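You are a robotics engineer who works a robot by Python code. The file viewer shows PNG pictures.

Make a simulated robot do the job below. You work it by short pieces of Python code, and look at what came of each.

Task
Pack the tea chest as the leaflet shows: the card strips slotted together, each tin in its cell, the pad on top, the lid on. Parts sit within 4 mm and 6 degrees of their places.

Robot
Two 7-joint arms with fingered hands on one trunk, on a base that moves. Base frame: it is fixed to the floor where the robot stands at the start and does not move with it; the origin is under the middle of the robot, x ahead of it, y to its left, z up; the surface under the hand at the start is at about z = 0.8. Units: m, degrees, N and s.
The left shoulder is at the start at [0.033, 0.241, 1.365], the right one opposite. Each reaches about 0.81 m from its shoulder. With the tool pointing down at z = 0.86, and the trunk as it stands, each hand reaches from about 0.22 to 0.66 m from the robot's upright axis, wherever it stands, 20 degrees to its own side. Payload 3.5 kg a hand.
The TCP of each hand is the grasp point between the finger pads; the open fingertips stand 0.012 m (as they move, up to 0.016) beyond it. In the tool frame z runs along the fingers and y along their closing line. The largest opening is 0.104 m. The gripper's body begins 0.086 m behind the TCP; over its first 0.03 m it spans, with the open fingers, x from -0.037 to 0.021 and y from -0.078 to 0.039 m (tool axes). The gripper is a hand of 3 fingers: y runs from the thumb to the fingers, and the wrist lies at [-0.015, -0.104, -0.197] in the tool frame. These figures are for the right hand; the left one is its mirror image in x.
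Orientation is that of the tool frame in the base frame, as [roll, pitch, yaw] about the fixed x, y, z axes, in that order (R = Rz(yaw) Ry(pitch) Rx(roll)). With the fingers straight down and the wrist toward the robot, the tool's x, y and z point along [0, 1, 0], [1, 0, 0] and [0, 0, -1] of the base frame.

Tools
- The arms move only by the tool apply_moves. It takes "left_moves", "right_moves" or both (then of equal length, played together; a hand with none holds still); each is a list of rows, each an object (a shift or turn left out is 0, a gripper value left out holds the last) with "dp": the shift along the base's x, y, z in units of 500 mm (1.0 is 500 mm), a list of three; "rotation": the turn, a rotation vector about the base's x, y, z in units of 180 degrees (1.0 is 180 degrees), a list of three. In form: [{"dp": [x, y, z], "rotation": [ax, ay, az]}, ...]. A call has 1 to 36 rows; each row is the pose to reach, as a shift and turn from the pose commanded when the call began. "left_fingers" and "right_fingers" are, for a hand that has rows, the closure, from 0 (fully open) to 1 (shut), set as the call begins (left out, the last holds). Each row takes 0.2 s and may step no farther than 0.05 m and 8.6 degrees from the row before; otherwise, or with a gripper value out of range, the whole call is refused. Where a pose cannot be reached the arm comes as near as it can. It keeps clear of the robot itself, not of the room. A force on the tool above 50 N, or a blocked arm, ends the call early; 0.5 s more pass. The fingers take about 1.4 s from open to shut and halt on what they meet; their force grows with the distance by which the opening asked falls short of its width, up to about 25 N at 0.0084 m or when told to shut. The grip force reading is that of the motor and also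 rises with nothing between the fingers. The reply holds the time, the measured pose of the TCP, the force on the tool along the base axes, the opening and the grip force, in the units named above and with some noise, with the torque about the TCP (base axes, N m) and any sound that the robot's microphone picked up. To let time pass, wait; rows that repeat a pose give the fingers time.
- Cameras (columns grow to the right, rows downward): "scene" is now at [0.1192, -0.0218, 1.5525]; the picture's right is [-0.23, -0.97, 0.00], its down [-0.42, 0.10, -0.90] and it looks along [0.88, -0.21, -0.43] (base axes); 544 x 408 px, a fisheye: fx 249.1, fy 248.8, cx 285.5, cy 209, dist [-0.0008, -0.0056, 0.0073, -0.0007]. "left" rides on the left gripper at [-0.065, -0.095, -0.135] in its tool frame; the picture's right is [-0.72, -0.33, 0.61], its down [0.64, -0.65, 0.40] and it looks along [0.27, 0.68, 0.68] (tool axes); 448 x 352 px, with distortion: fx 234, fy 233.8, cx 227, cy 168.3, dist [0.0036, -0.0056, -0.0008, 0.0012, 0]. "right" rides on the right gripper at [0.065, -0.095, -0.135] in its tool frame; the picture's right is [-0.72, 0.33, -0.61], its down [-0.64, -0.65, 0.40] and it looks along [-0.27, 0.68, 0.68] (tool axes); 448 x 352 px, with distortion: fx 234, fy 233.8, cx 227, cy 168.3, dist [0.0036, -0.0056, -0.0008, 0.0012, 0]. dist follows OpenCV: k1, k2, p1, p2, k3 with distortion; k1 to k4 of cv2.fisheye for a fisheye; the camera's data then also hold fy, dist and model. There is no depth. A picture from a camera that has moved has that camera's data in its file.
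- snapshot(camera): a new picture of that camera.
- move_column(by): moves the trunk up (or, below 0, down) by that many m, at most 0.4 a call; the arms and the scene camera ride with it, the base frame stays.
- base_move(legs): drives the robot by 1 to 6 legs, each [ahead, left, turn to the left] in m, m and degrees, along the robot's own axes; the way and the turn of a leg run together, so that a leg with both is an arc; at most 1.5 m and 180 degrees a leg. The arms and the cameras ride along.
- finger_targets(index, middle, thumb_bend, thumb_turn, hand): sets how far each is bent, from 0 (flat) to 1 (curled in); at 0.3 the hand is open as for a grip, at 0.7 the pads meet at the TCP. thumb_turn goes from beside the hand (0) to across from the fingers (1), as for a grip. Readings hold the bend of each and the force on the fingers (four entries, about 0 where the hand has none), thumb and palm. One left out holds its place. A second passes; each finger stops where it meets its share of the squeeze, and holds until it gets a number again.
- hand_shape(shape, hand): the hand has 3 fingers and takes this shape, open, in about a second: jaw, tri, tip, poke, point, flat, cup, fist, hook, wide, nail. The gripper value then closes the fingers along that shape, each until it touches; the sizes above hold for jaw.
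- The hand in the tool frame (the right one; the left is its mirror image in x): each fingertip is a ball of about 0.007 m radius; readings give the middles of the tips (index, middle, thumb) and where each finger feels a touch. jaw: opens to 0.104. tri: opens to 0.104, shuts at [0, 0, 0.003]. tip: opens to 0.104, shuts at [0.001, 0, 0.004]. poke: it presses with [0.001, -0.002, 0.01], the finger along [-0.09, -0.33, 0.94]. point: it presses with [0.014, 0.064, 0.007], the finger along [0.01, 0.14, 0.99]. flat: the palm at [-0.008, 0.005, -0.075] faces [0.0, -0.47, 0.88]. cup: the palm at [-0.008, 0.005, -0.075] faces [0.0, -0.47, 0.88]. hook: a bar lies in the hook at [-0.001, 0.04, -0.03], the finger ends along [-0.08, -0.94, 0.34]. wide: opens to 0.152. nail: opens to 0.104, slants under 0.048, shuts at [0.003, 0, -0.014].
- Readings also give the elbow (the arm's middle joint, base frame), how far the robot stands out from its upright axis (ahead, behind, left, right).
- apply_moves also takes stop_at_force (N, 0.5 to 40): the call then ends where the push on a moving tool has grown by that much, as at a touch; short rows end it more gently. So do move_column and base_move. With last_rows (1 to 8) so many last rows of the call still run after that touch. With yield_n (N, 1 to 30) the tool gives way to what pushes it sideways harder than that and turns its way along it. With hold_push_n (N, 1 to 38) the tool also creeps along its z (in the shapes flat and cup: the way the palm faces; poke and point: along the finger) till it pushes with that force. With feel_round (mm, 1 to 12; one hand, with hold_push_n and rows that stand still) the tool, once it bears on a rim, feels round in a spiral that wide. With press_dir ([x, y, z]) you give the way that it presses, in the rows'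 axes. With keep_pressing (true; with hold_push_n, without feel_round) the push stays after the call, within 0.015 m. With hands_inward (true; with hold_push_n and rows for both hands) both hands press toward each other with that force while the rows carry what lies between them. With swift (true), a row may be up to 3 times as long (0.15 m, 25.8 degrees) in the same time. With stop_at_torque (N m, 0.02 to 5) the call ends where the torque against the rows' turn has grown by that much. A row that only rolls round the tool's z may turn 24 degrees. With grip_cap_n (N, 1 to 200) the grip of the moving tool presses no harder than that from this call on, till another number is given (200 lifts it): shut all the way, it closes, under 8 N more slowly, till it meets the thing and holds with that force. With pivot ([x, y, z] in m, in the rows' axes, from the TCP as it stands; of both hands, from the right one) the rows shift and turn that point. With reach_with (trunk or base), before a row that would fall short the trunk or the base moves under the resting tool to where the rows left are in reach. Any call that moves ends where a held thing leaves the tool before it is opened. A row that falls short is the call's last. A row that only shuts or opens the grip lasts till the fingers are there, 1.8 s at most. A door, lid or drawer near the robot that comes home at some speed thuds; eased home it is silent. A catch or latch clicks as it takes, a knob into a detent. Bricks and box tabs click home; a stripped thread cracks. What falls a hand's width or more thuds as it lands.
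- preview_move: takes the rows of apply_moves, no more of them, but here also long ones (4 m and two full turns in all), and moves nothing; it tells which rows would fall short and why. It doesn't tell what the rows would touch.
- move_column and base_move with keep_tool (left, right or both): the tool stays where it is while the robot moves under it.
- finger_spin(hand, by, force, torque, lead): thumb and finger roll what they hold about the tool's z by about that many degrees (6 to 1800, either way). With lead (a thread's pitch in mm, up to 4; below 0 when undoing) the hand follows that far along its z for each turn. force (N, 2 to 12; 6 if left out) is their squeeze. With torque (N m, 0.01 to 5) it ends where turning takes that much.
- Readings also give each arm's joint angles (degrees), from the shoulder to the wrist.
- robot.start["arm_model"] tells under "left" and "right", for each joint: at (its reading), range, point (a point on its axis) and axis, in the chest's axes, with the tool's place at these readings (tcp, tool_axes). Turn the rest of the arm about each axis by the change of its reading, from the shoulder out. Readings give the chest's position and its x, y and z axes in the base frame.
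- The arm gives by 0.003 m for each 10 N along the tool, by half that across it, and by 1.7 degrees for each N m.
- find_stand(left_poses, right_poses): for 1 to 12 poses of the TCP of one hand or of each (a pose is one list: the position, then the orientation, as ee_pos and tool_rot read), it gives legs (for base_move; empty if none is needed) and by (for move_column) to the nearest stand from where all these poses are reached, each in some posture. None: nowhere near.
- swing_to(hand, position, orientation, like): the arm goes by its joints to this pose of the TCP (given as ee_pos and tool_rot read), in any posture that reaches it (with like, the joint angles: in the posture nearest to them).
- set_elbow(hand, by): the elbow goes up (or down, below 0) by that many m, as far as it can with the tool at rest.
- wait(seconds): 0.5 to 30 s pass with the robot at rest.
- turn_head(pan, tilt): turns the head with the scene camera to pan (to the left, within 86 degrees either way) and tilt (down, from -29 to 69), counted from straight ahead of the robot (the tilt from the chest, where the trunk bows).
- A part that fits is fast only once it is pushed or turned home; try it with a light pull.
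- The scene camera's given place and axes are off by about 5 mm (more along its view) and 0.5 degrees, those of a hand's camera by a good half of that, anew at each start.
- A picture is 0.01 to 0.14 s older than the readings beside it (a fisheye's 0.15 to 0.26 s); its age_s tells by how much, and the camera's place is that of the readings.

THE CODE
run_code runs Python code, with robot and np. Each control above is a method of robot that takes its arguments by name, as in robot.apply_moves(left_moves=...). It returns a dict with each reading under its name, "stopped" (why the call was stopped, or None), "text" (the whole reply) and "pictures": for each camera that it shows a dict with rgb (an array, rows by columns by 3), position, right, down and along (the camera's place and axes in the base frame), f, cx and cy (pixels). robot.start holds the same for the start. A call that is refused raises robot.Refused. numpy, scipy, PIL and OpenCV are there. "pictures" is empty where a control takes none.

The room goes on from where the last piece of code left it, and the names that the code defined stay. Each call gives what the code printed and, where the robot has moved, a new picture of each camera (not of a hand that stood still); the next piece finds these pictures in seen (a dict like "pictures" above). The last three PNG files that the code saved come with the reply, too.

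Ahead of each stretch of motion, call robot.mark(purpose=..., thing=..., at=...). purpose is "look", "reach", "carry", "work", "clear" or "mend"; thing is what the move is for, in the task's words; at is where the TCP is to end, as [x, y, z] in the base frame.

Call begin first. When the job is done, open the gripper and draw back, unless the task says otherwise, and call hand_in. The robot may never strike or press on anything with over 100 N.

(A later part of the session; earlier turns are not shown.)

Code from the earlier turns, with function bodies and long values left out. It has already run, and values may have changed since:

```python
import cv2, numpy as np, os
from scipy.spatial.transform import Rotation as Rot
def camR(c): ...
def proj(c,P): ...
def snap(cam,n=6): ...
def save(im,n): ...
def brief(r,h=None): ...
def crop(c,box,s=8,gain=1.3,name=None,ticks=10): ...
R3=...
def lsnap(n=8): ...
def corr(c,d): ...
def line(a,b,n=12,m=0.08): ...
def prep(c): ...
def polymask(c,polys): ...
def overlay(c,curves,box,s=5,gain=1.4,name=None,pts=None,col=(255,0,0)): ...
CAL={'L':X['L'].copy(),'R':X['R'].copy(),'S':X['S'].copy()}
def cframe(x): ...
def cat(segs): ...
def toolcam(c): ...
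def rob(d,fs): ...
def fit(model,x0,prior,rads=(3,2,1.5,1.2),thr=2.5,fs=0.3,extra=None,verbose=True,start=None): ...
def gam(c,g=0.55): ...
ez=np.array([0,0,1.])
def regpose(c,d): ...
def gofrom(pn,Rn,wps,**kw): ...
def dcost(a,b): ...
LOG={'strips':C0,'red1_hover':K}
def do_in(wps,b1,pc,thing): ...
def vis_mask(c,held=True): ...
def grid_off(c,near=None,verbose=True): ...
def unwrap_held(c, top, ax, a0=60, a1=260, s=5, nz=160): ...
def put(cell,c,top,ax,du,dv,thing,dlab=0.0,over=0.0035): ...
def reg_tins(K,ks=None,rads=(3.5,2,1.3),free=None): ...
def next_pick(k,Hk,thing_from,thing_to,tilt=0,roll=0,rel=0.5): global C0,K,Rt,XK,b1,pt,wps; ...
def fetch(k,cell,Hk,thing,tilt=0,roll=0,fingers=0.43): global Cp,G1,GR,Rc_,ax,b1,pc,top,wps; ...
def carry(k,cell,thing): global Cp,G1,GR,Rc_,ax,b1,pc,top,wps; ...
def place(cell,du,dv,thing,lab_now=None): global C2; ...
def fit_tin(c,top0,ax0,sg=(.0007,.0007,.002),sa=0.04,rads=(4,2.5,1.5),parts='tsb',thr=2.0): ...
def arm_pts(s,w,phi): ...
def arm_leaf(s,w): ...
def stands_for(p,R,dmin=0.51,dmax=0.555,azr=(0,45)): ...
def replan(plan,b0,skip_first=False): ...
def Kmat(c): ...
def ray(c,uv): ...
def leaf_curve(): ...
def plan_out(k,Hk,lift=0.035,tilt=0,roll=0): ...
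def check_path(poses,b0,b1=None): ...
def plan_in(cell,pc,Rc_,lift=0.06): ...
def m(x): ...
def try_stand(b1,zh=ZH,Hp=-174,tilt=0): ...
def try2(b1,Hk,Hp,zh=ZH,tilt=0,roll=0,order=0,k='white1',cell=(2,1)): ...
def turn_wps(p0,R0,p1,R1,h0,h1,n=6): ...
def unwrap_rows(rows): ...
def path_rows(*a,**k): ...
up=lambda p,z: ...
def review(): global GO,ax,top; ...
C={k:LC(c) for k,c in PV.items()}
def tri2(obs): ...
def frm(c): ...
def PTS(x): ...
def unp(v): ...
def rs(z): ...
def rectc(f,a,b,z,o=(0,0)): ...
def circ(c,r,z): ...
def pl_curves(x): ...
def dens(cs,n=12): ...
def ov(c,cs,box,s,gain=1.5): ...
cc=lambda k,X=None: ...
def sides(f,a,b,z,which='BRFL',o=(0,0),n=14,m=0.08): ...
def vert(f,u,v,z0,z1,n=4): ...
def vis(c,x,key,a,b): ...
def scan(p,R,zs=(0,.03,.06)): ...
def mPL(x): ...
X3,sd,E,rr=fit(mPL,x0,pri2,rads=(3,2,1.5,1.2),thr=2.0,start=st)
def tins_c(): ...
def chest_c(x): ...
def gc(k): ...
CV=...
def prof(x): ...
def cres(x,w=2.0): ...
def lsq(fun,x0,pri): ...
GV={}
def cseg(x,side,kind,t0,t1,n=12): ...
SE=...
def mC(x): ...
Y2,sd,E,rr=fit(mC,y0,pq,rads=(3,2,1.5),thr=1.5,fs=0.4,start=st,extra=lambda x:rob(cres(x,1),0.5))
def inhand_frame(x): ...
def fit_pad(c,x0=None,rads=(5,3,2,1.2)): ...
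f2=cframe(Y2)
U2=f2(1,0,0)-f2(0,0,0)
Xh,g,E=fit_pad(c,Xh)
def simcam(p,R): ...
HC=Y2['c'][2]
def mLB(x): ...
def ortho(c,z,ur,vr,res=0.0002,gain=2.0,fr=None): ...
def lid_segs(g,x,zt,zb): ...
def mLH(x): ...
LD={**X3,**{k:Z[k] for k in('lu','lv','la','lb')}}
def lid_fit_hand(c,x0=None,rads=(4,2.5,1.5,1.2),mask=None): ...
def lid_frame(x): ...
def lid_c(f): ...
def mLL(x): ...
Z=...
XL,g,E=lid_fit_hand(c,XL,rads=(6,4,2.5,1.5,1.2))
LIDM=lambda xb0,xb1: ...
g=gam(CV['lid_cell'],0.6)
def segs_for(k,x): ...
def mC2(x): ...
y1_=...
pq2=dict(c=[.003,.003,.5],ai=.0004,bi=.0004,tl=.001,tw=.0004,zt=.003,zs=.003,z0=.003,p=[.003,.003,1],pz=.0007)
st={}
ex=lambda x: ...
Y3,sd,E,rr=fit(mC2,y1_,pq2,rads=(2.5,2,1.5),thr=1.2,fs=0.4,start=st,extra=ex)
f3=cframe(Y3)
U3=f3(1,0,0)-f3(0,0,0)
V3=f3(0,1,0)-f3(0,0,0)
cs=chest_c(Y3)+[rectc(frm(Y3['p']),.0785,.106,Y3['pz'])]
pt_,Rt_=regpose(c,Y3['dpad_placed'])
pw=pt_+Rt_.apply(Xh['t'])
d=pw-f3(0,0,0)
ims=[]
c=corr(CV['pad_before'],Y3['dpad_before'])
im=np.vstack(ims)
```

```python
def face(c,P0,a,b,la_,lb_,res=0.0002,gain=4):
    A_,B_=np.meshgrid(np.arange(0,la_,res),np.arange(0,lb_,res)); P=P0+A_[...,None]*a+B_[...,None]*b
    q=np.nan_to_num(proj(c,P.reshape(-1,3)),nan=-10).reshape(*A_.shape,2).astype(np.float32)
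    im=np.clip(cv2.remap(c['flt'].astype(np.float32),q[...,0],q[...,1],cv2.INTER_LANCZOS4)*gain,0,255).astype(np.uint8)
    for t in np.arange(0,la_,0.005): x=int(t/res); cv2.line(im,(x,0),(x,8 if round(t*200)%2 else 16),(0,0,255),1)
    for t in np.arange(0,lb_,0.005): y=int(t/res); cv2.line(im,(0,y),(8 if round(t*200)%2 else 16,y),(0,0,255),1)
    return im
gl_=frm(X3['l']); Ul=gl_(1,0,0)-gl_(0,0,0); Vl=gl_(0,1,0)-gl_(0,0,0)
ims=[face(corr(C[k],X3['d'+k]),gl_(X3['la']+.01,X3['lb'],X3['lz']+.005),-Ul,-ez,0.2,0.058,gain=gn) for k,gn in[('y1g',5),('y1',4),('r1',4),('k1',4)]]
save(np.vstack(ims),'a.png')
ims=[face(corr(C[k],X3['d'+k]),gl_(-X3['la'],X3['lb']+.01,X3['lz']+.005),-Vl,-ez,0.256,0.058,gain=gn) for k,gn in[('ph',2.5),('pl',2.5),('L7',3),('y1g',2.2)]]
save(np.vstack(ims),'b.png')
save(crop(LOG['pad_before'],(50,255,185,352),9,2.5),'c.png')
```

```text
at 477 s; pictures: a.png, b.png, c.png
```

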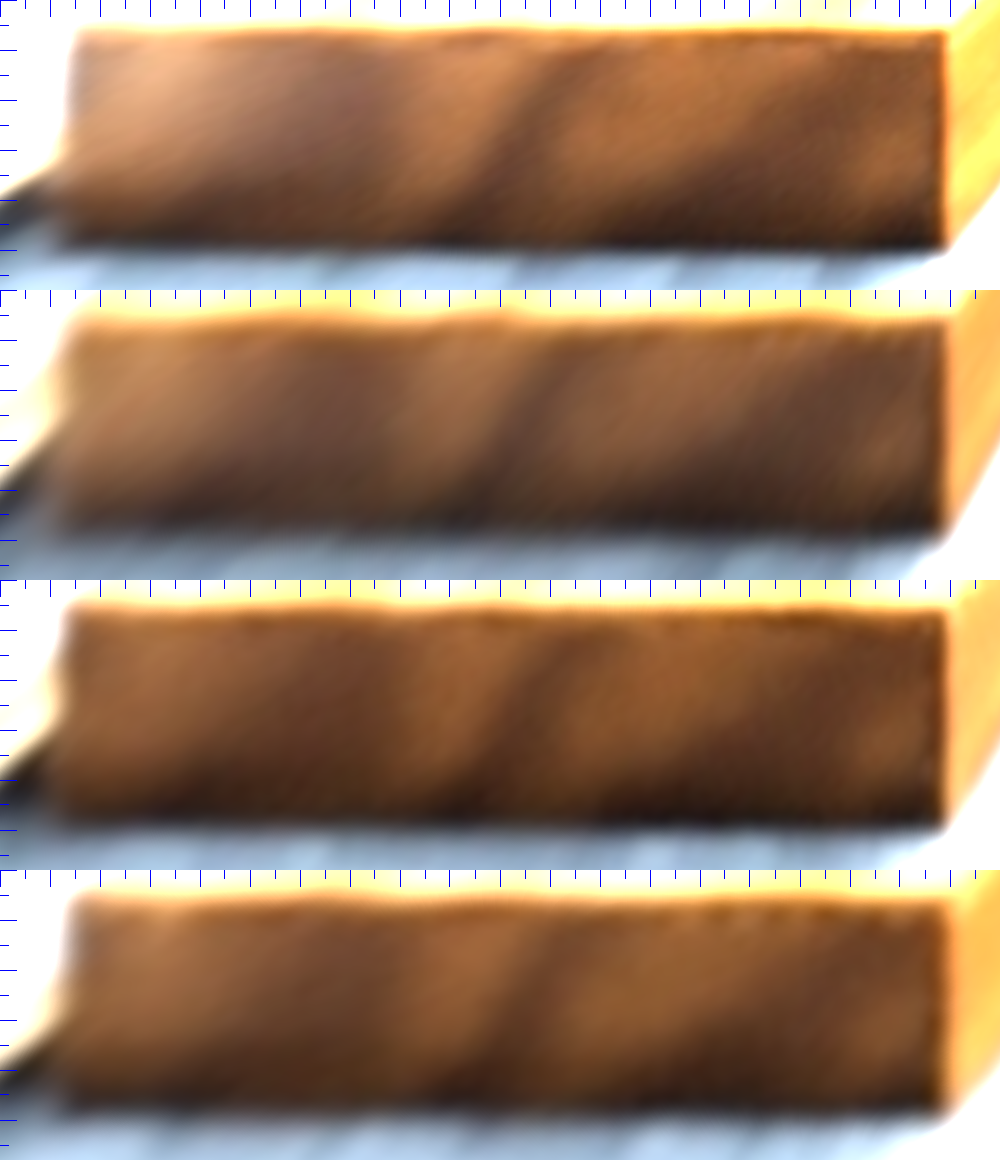

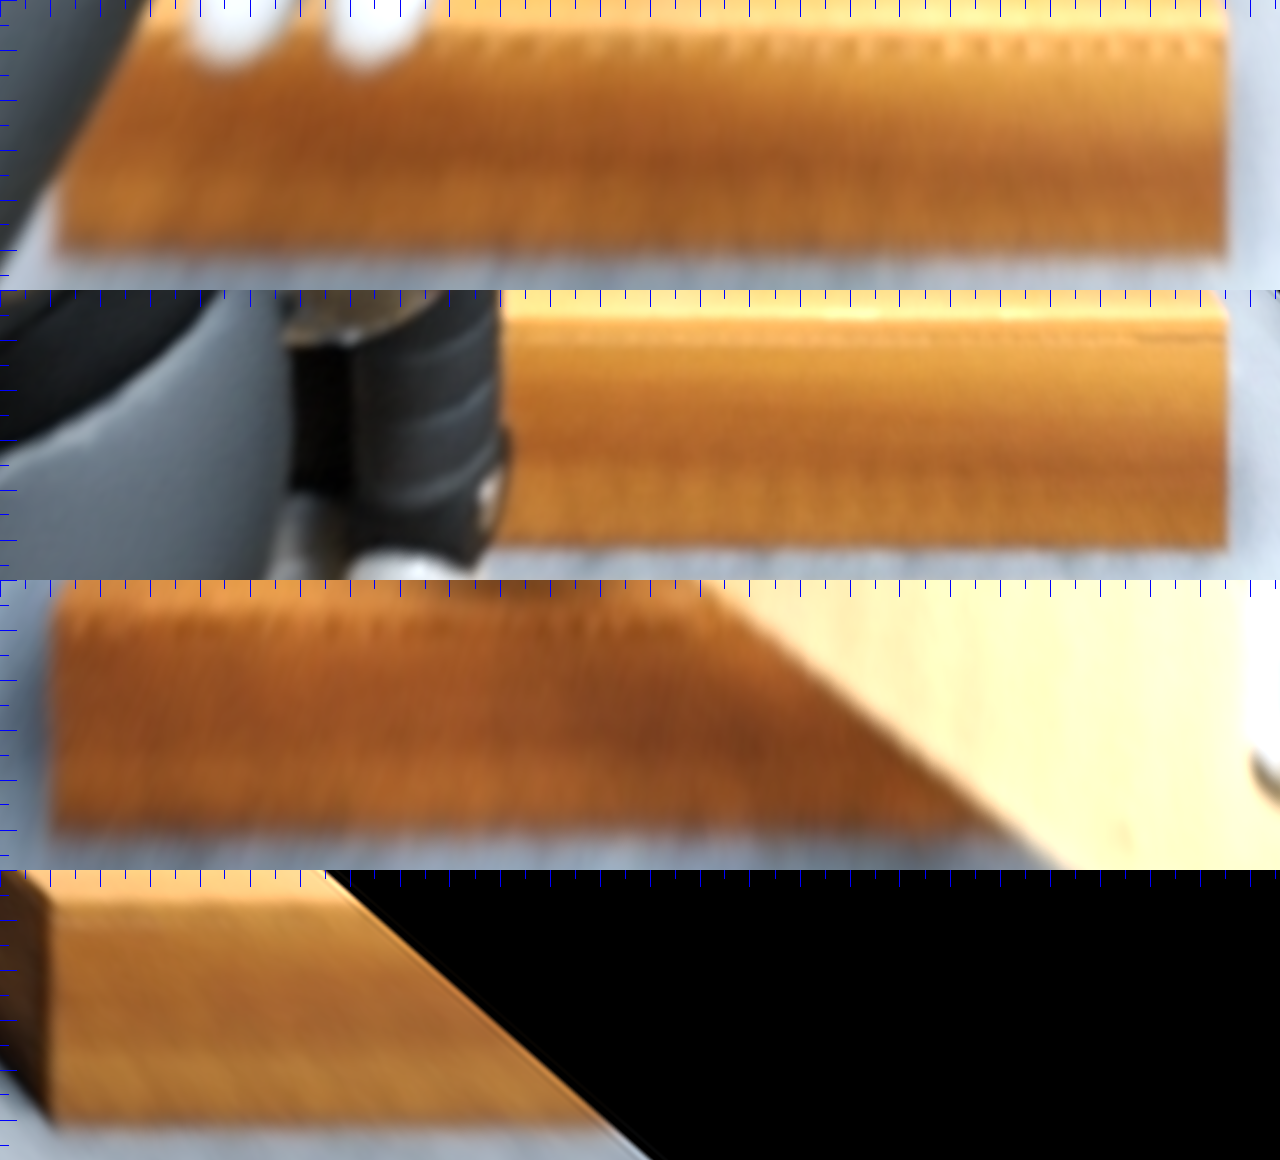

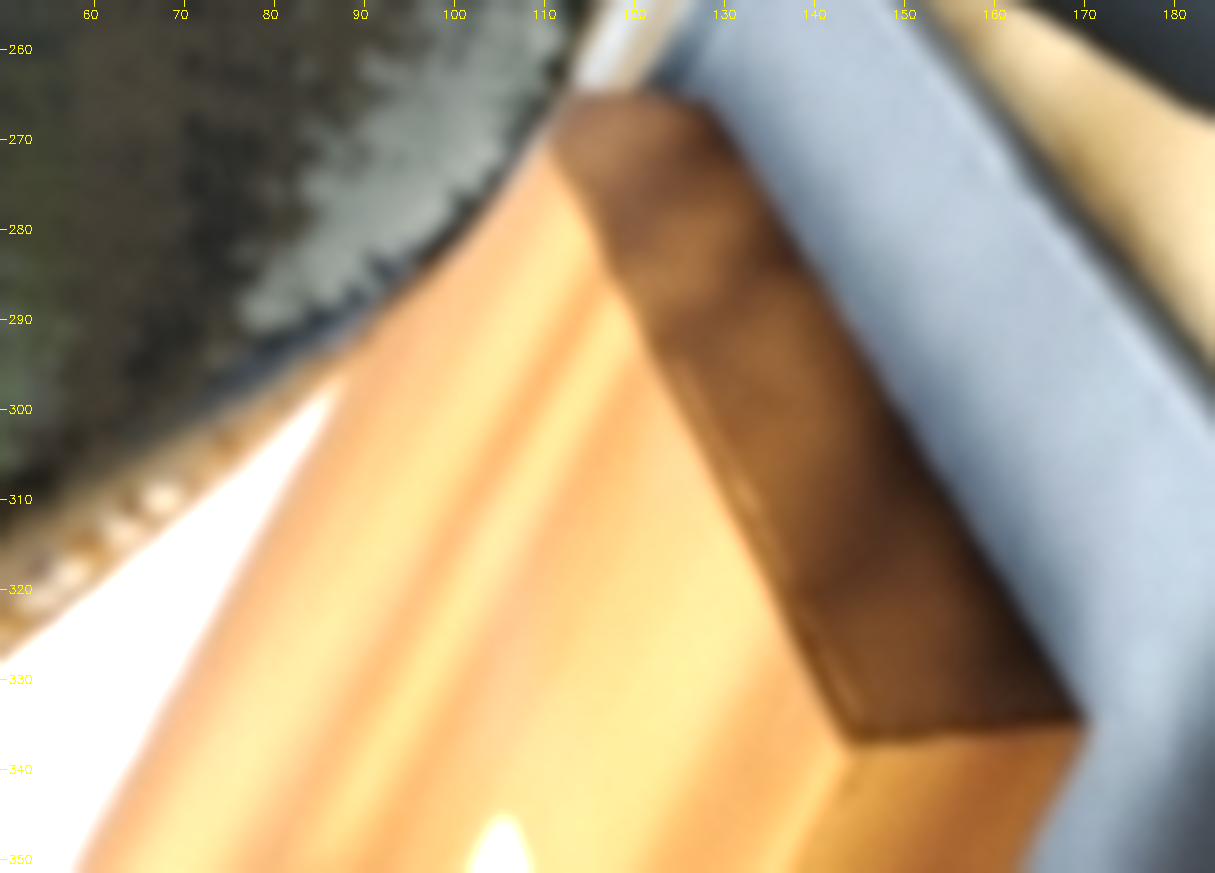

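```python
LH=0.0455
def lid_state(c,d,X):
    pt,Rt=regpose(c,d); fl,Rl=lid_frame(X); Rw=Rt*Rl; rim=pt+Rt.apply(fl(0,0,-LH)); dd=rim-f3(0,0,0)
    e=(R3.inv()*Rw).as_euler('xyz',degrees=True)
    print('rim u,v,z mm',(1e3*np.array([dd@U3,dd@V3,rim[2]])).round(1),'tilt about u,v / yaw',e.round(2)); return pt,Rt
R3=Rot.from_euler('z',Y3['c'][2],degrees=True)
def lid_tcp(u,v,z,X):
    fl,Rl=lid_frame(X); Rt=R3*Rl.inv(); return f3(u,v,z)-Rt.apply(fl(0,0,-LH)),Rt
pt_,Rt_=lid_state(LOG['lid_cell'],Y3['dlid_cell'],XL)
w1=lid_tcp(0.003,-0.003,0.897,XL); w2=lid_tcp(0.0025,-0.003,0.881,XL); print(w2[0].round(4),w2[1].as_euler('xyz',degrees=True).round(1))
r=gofrom(pt_,Rt_,[w1,w2],vmax=0.007,wmax=0.7,blend=1.0); brief(r,'left'); print(r['left_finger forces'])
c=LOG['lid_1']=prep(lsnap(24)); XL,g,E=lid_fit_hand(c,XL,rads=(4,2.5,1.5,1.2))
CV['lid_1']=corr(c,CAL['L']); lid_state(c,Y3['dlid_cell'],XL)
cc_=corr(CV['lid_1'],Y3['dlid_cell']); cs=chest_c(Y3)+[rectc(frm(Y3['p']),.0785,.106,Y3['pz'])]
save(np.hstack([crop(c,(360,40,430,352),4,2.0),ov(cc_,cs,(360,40,430,352),4,2.0),ov(g,lid_c(lid_frame(XL)[0]),(360,40,430,352),4,1.4)]),'a.png')
save(np.vstack([np.hstack([crop(cc_,b,16,2.5),ov(cc_,cs,b,16,2.5)]) for b in[(372,105,412,145),(385,300,425,325)]]),'b.png')
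```

```text
rim u,v,z mm [  6.5  -1.3 913.9] tilt about u,v / yaw [-0.45  1.82  1.05]
[ 0.7014 -0.7082  0.9427] [179.4  -1.8   8.9]
left p [0.7004, -0.7073, 0.9434] rot [179.5, -1.6, 8.7] F [0.4, -0.6, -2.1] T [0.0, -0.02, 0.02] w 0.0155 gf 18.1 elb [0.6139, -0.3429, 1.0737] q [70.1, 34.5, -41.5, 67.4, 56.3, -69.5, -4.4]
t 479.4 base [0.1147, -0.2692, -60.1] chest [0.1393, -0.3176, 1.1815] stopped None
[9.5, 7.7, 0.0, 0.0, 16.1, 0.0]
n 107 med|r| 0.119 cost 19.4
t [ 1.   0.4 16.3] r [ 0.52 -1.97 -0.91] sd [0.04 0.05 0.08] [0.06 0.04 0.04]
rim u,v,z mm [  1.3  -4.1 881.6] tilt about u,v / yaw [-0.32  0.3  -0.37]
at 479 s; pictures: scene, left, a.png, b.png
```

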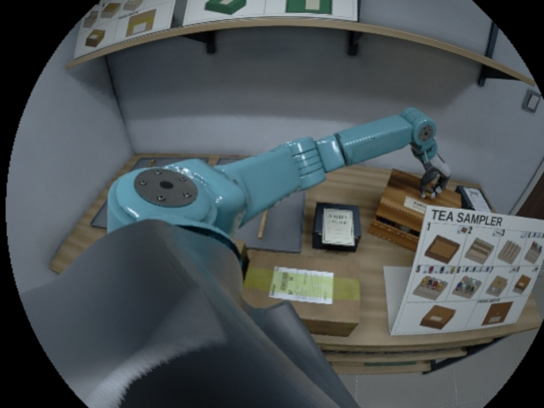

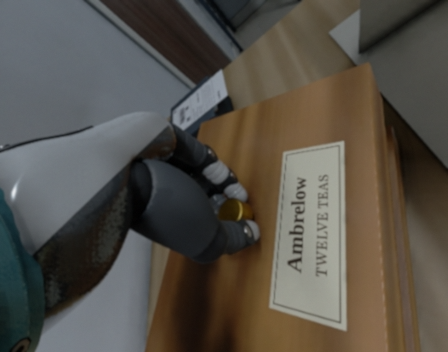

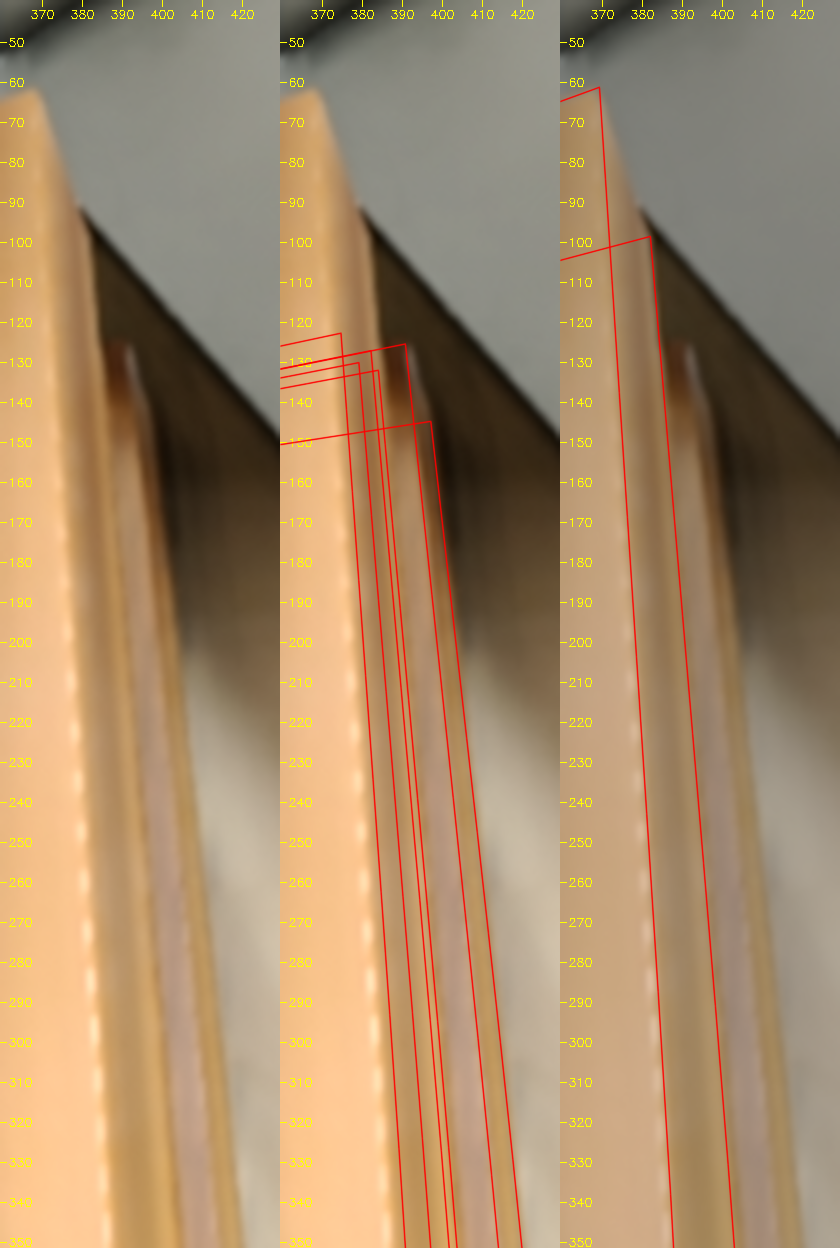

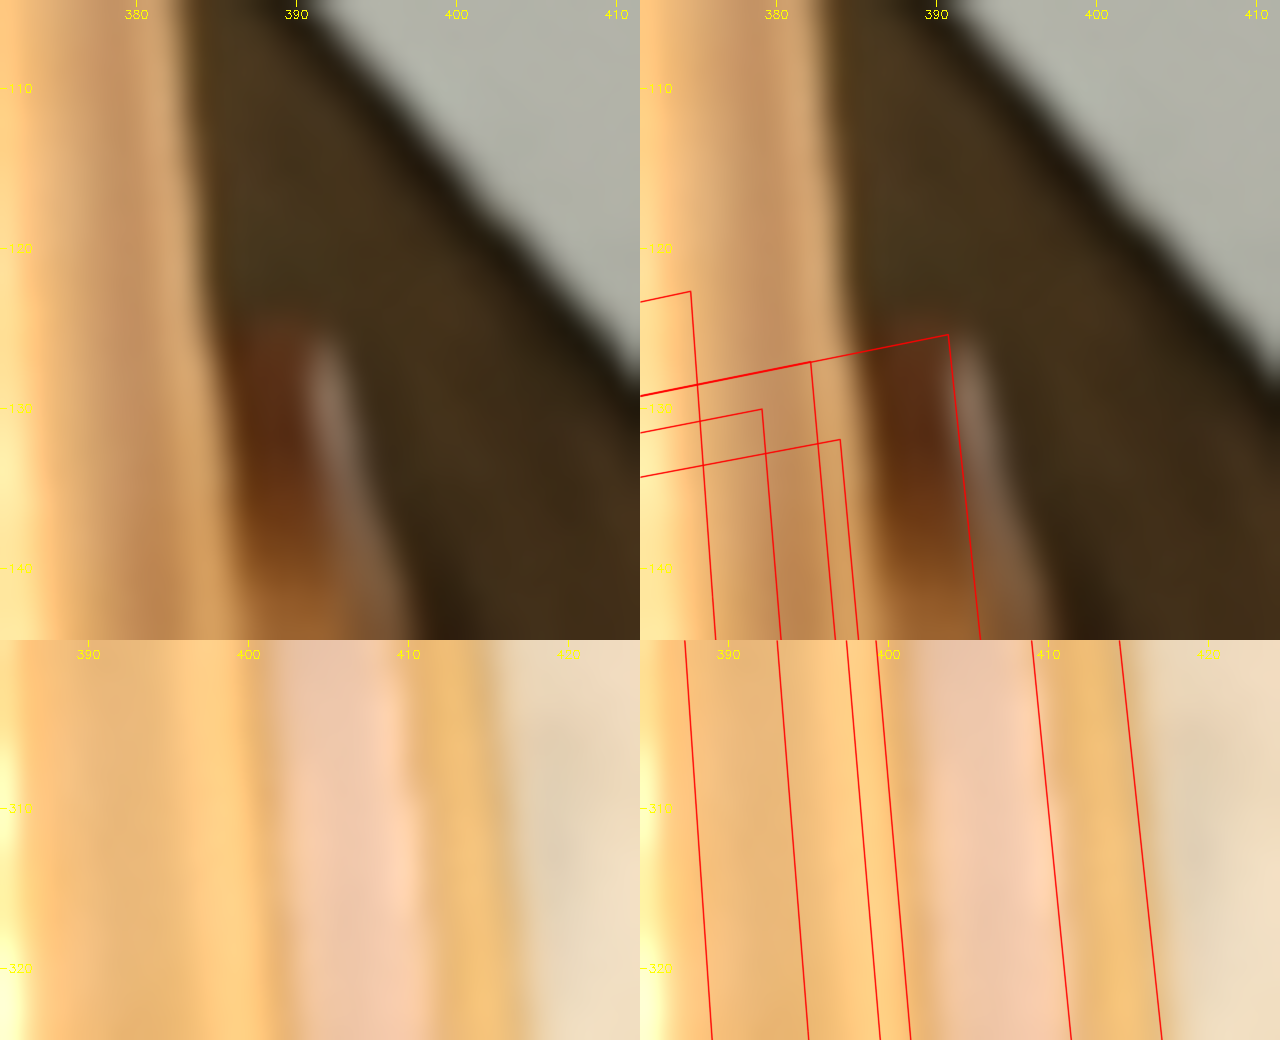

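```python
def reg_lid(k,start,XL,show=True,sg=(.0008,.002),extra_segs=True):
    c=LOG[k]; CV[k]=corr(c,CAL['L']); tc=toolcam(c); fl,_=lid_frame(XL); q=proj(tc,[fl(-LD['la'],-LD['lb'],-0.0464),fl(-LD['la'],0.075,-0.0464)])
    x1=q[0,0]+(352-q[0,1])*(q[1,0]-q[0,0])/(q[1,1]-q[0,1])
    g=gam(CV[k],0.5); polymask(g,[LIDM(q[0,0]+1.5,x1+1.5)]); GV[k]=g
    segs=cat([cseg(Y3,'F','s',-.085,.07,24),cseg(Y3,'F','b',-.1,.08,24),cseg(Y3,'R','s',-.0885,-.085,4),vert(f3,-Y3['ai']-Y3['tw'],-Y3['bi']-Y3['tw'],.803,.843,6)])
    Z,sd,E,rr=fit(lambda x:[(corr(g,start+x['d']),*segs,0.8)],dict(d=np.zeros(6)),dict(d=[sg[0]]*3+[sg[1]]*3),rads=(2,1.5,1.2),thr=0.7,fs=0.4)
    d=start+Z['d']; ok=E[0][2]; print('d',(d*1e3).round(1),'found s,b,R,corner',ok[:24].sum(),ok[24:48].sum(),ok[48:52].sum(),ok[52:].sum())
    if show:
        cc_=corr(CV[k],d); y=int(proj(cc_,f3(-.09,-.1177,.843))[0,1]); cs=chest_c(Y3)[3:]
        save(np.vstack([np.hstack([crop(cc_,b,16,2.5),overlay(cc_,dens(cs),b,16,2.5,pts=E[0][0][ok])]) for b in[(368,max(y-22,0),408,max(y-22,0)+45),(385,300,425,320)]]),'b.png')
    return d
d1=reg_lid('lid_1',Y3['dlid_cell'],XL); pt_,Rt_=lid_state(LOG['lid_1'],d1,XL)
```

```text
n 54 med|r| 0.174 cost 11.7
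d [-0.   0.8  0.4 -0.6 -3.4  1.1] found s,b,R,corner 23 22 3 6
rim u,v,z mm [  1.6  -3.2 881.3] tilt about u,v / yaw [-0.26  0.16 -0.29]
at 479 s; pictures: b.png
```

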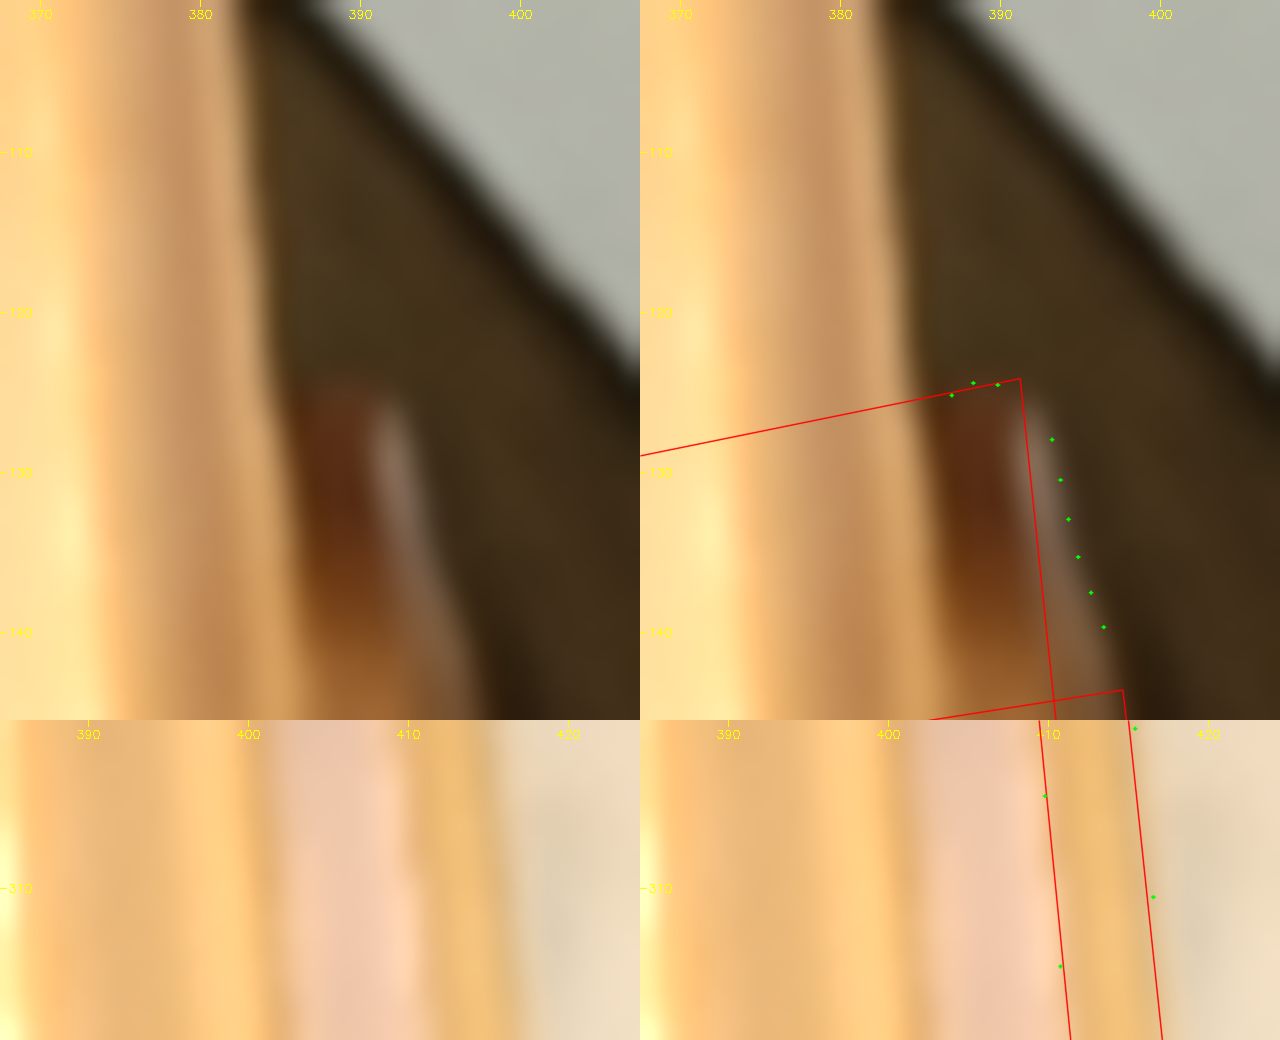

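```python
w1=lid_tcp(0.0016,-0.003,0.868,XL); w2=lid_tcp(0.006,-0.0064,0.863,XL)
robot.mark(purpose='mend',thing='pad',at=w2[0].tolist())
r=gofrom(pt_,Rt_,[w1,w2],vmax=0.004,wmax=0.7,blend=0.6,stop_at_force=3.0); brief(r,'left'); print(r['left_finger forces'],[k for k in r if 'sound' in k])
c=LOG['lid_2']=prep(lsnap(24)); XL,g,E=lid_fit_hand(c,XL,rads=(4,2.5,1.5,1.2))
lid_state(c,d1,XL); d2=reg_lid('lid_2',d1,XL); pt_,Rt_=lid_state(c,d2,XL)
```

```text
left p [0.7033, -0.7134, 0.9243] rot [179.6, -2.1, 9.3] F [0.6, 0.1, -3.0] T [0.01, 0.05, 0.01] w 0.0155 gf 17.7 elb [0.605, -0.3454, 1.0712] q [69.1, 33.2, -42.0, 64.9, 54.9, -66.9, -5.0]
t 481.5 base [0.1147, -0.2692, -60.1] chest [0.1393, -0.3176, 1.1815] stopped None
[9.6, 7.6, 0.0, 0.1, 16.3, 0.0] []
n 105 med|r| 0.1 cost 21.3
t [ 1.   0.4 16.4] r [ 0.44 -2.19 -0.92] sd [0.04 0.05 0.08] [0.06 0.04 0.05]
rim u,v,z mm [  7.9  -6.3 862.7] tilt about u,v / yaw [-0.13 -0.13  0.22]
n 23 med|r| 0.141 cost 7.5
d [ 0.7  0.2 -0.2 -0.3 -2.1 -0.2] found s,b,R,corner 6 7 4 6
rim u,v,z mm [  6.5  -7.  862.8] tilt about u,v / yaw [-0.18 -0.04  0.23]
at 482 s; pictures: scene, left, b.png
```

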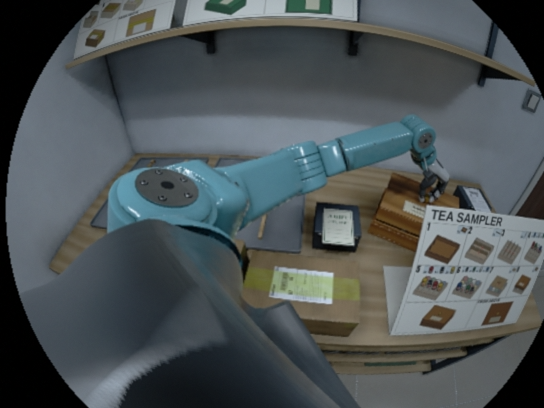

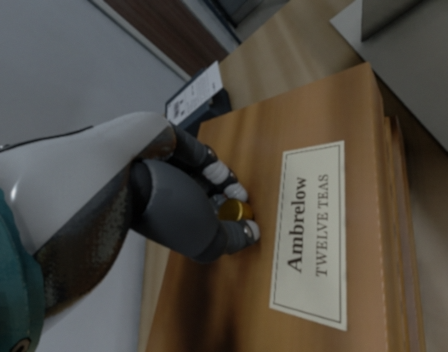

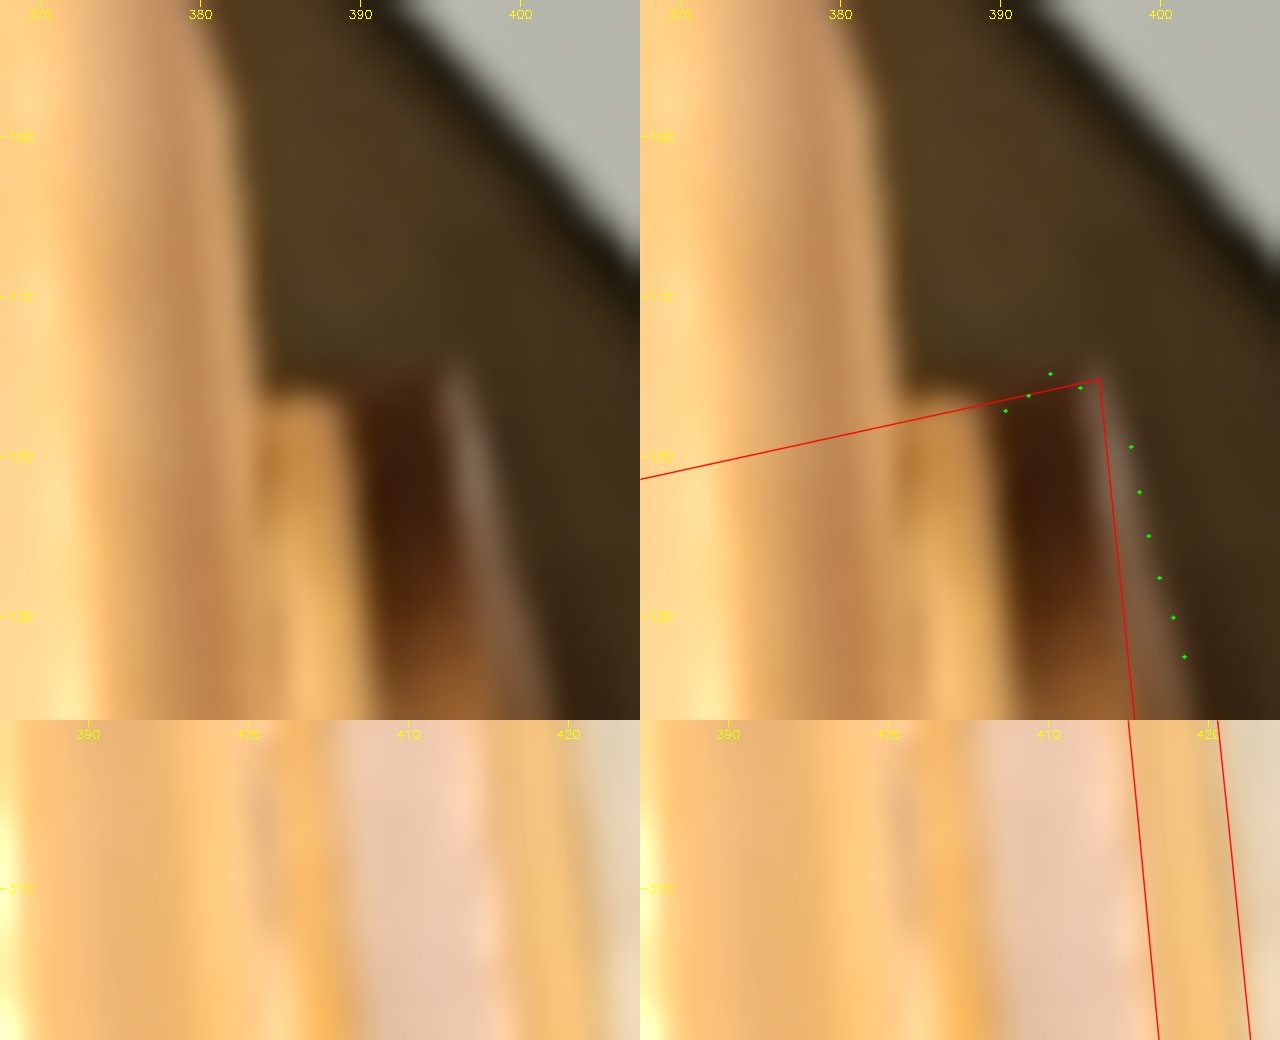

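```python
d2=reg_lid('lid_2',d2,XL,show=False); pt_,Rt_=lid_state(LOG['lid_2'],d2,XL)
w1=lid_tcp(0.0,0.0,0.8605,XL); w2=lid_tcp(0.0,0.0,0.858,XL)
robot.mark(purpose='carry',thing='lid',at=lid_tcp(0,0,0.844,XL)[0].tolist())
r=gofrom(pt_,Rt_,[w1,w2],vmax=0.004,wmax=0.7,blend=0.6,stop_at_force=3.0); brief(r,'left'); print(r['left_finger forces'])
c=LOG['lid_3']=prep(lsnap(32)); XL,g,E=lid_fit_hand(c,XL,rads=(4,2.5,1.5,1.2))
lid_state(c,d2,XL); d3=reg_lid('lid_3',d2,XL,show=False); d3=reg_lid('lid_3',d3,XL); pt_,Rt_=lid_state(c,d3,XL)
cc_=corr(CV['lid_3'],d3)
save(np.hstack([crop(c,(360,40,430,352),4,2.0),ov(cc_,chest_c(Y3)[3:],(360,40,430,352),4,2.0),ov(g,lid_c(lid_frame(XL)[0]),(360,40,430,352),4,1.4)]),'a.png')
```

```text
n 52 med|r| 0.165 cost 14.1
d [ 1.1  0.4 -0.4 -0.4 -3.6  0.4] found s,b,R,corner 21 21 4 6
rim u,v,z mm [  6.4  -6.7 862.7] tilt about u,v / yaw [-0.16 -0.13  0.25]
left p [0.7014, -0.7032, 0.9191] rot [179.8, -2.3, 8.9] F [0.1, 0.6, -2.5] T [0.01, -0.01, 0.0] w 0.0154 gf 18.5 elb [0.6123, -0.3347, 1.0679] q [67.5, 34.7, -41.8, 67.8, 55.1, -67.3, -4.2]
t 482.7 base [0.1147, -0.2692, -60.1] chest [0.1393, -0.3176, 1.1815] stopped None
[9.6, 7.7, 0.0, 0.0, 16.3, 0.0]
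n 98 med|r| 0.107 cost 14.7
t [ 1.   0.4 16.4] r [ 0.42 -2.23 -1.01] sd [0.04 0.05 0.08] [0.06 0.04 0.05]
rim u,v,z mm [ -0.9   1.1 858.6] tilt about u,v / yaw [0.06 0.03 0.02]
n 51 med|r| 0.184 cost 13.3
d [ 0.4  0.7  0.1 -0.1 -3.7  1.5] found s,b,R,corner 23 22 0 6
n 51 med|r| 0.186 cost 12.0
d [ 0.4  0.9  0.1 -0.2 -3.3  1.7] found s,b,R,corner 23 22 0 6
rim u,v,z mm [  0.1   1.4 858.5] tilt about u,v / yaw [ 0.1   0.02 -0.04]
at 483 s; pictures: scene, left, b.png, a.png
```

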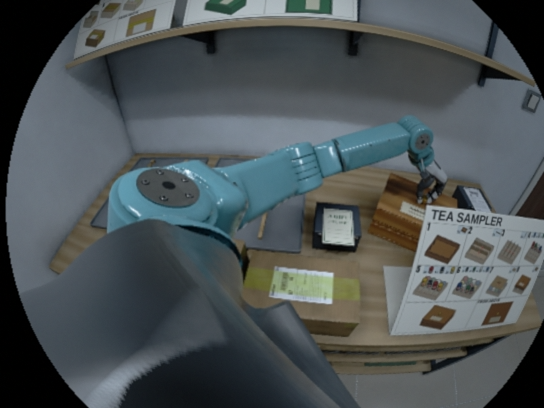

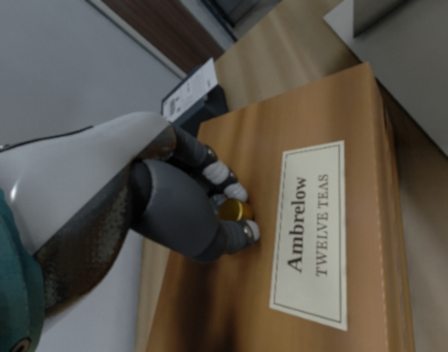

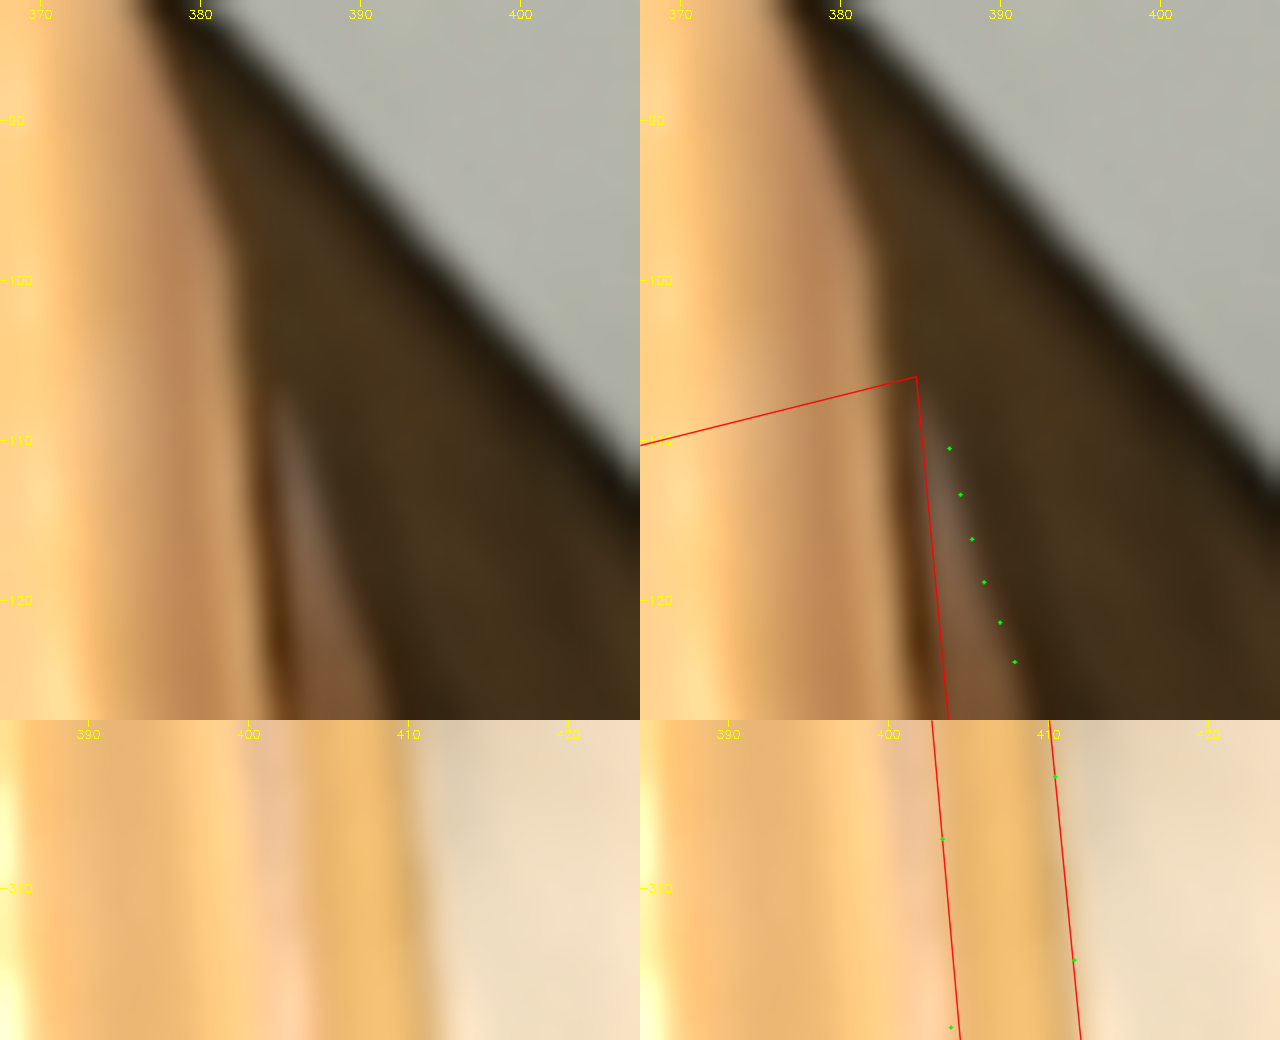

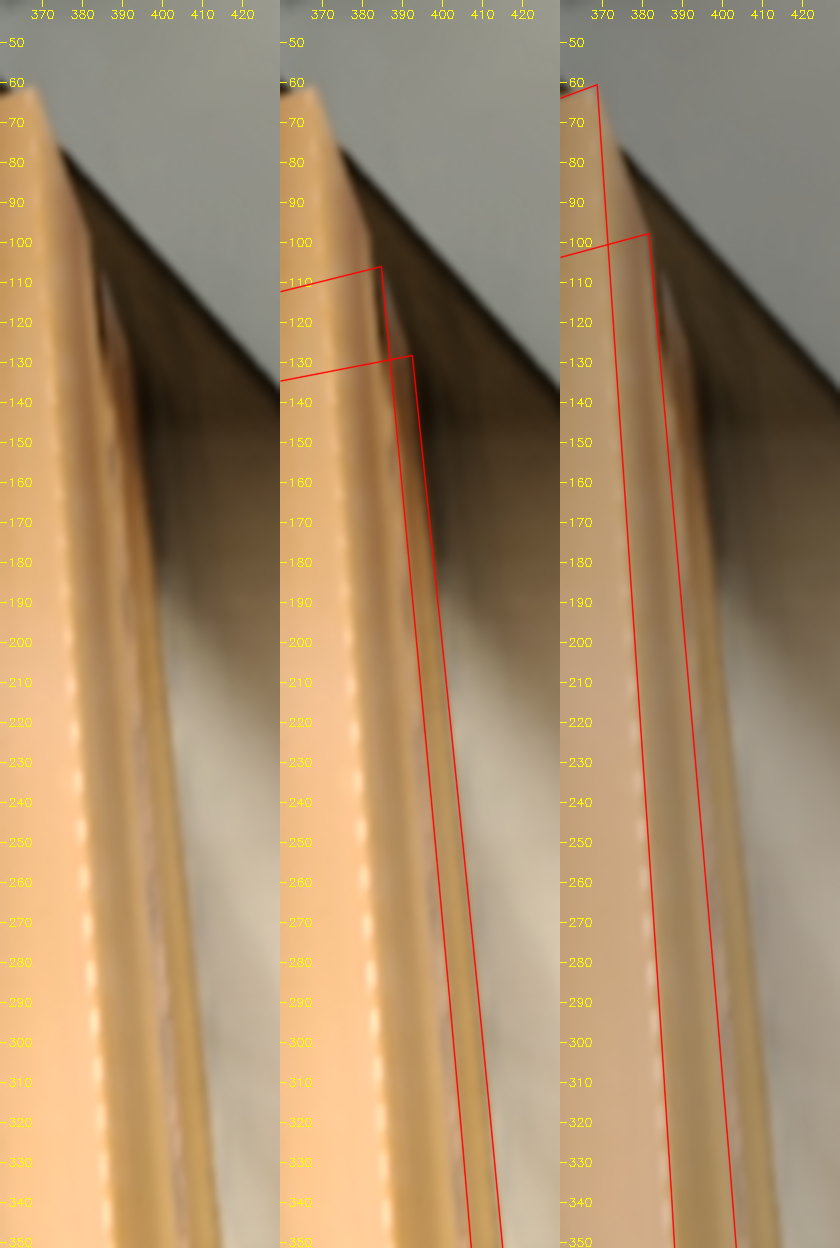

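```python
w1=lid_tcp(0.0,0.0006,0.855,XL); w2=lid_tcp(0.0,0.0006,0.838,XL)
r=gofrom(pt_,Rt_,[w1,w2],vmax=0.002,wmax=0.7,blend=0,ease=False,stop_at_force=4.0); brief(r,'left'); print(r['left_finger forces']); print([l for l in r['text'].split('\n') if 'sound' in l or 'hear' in l or 'click' in l])
c=LOG['lid_4']=prep(lsnap(32)); XL,g,E=lid_fit_hand(c,XL,rads=(4,2.5,1.5,1.2))
pt_,Rt_=lid_state(c,d3,XL); S48=snap('scene',16)
cc_=corr(corr(c,CAL['L']),d3)
save(np.hstack([crop(c,(360,40,430,352),4,2.0),ov(cc_,chest_c(Y3)[3:],(360,40,430,352),4,2.0),ov(g,lid_c(lid_frame(XL)[0]),(360,40,430,352),4,1.4)]),'a.png')
save(crop(S48,(355,160,475,260),10,1.6),'b.png')
```

```text
NOTE: time_s: 485.0
left_ee_pos: [0.7001, -0.7041, 0.9084]
left_tool_rot: [179.7, -2.1, 8.9]
left_ft_force: [0.5, 1.4, -1.3]
left_torque: [0.03, 0.0, 0.0]
left_grip_width: 0.0154
left_finger_force: 17.5
left_shape: jaw
left_bend: [0.65, 0.64, 0.64, 1.0]
left_finger forces: [8.5, 7.3, 0.0, 0.1, 16.4, 0.0]
left_fingertips: [[-0.0058, 0.0145, 0.0025], [0.0124, 0.0141, 0.0043], [-0.0012, -0.0157, 0.0028]]
l
left p [0.7001, -0.7041, 0.9084] rot [179.7, -2.1, 8.9] F [0.5, 1.4, -1.3] T [0.03, 0.0, 0.0] w 0.0154 gf 17.5 elb [0.6054, -0.3365, 1.0595] q [66.5, 34.3, -41.8, 67.1, 54.7, -65.9, -4.6]
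t 485.0 base [0.1147, -0.2692, -60.1] chest [0.1392, -0.3175, 1.1815] stopped stopped in row 9 (left hand): the force on the tool changed by as much as was asked; the commanded pose now lies on the row's line, as far along as the tool got
[8.5, 7.3, 0.0, 0.1, 16.4, 0.0]
[]
n 107 med|r| 0.173 cost 30.1
t [ 1.2  0.3 16.1] r [ 0.48 -1.96 -0.87] sd [0.04 0.05 0.08] [0.06 0.05 0.05]
rim u,v,z mm [  0.1  -0.8 846.6] tilt about u,v / yaw [ 0.29 -0.05 -0.22]
at 485 s; pictures: scene, left, a.png, b.png
```

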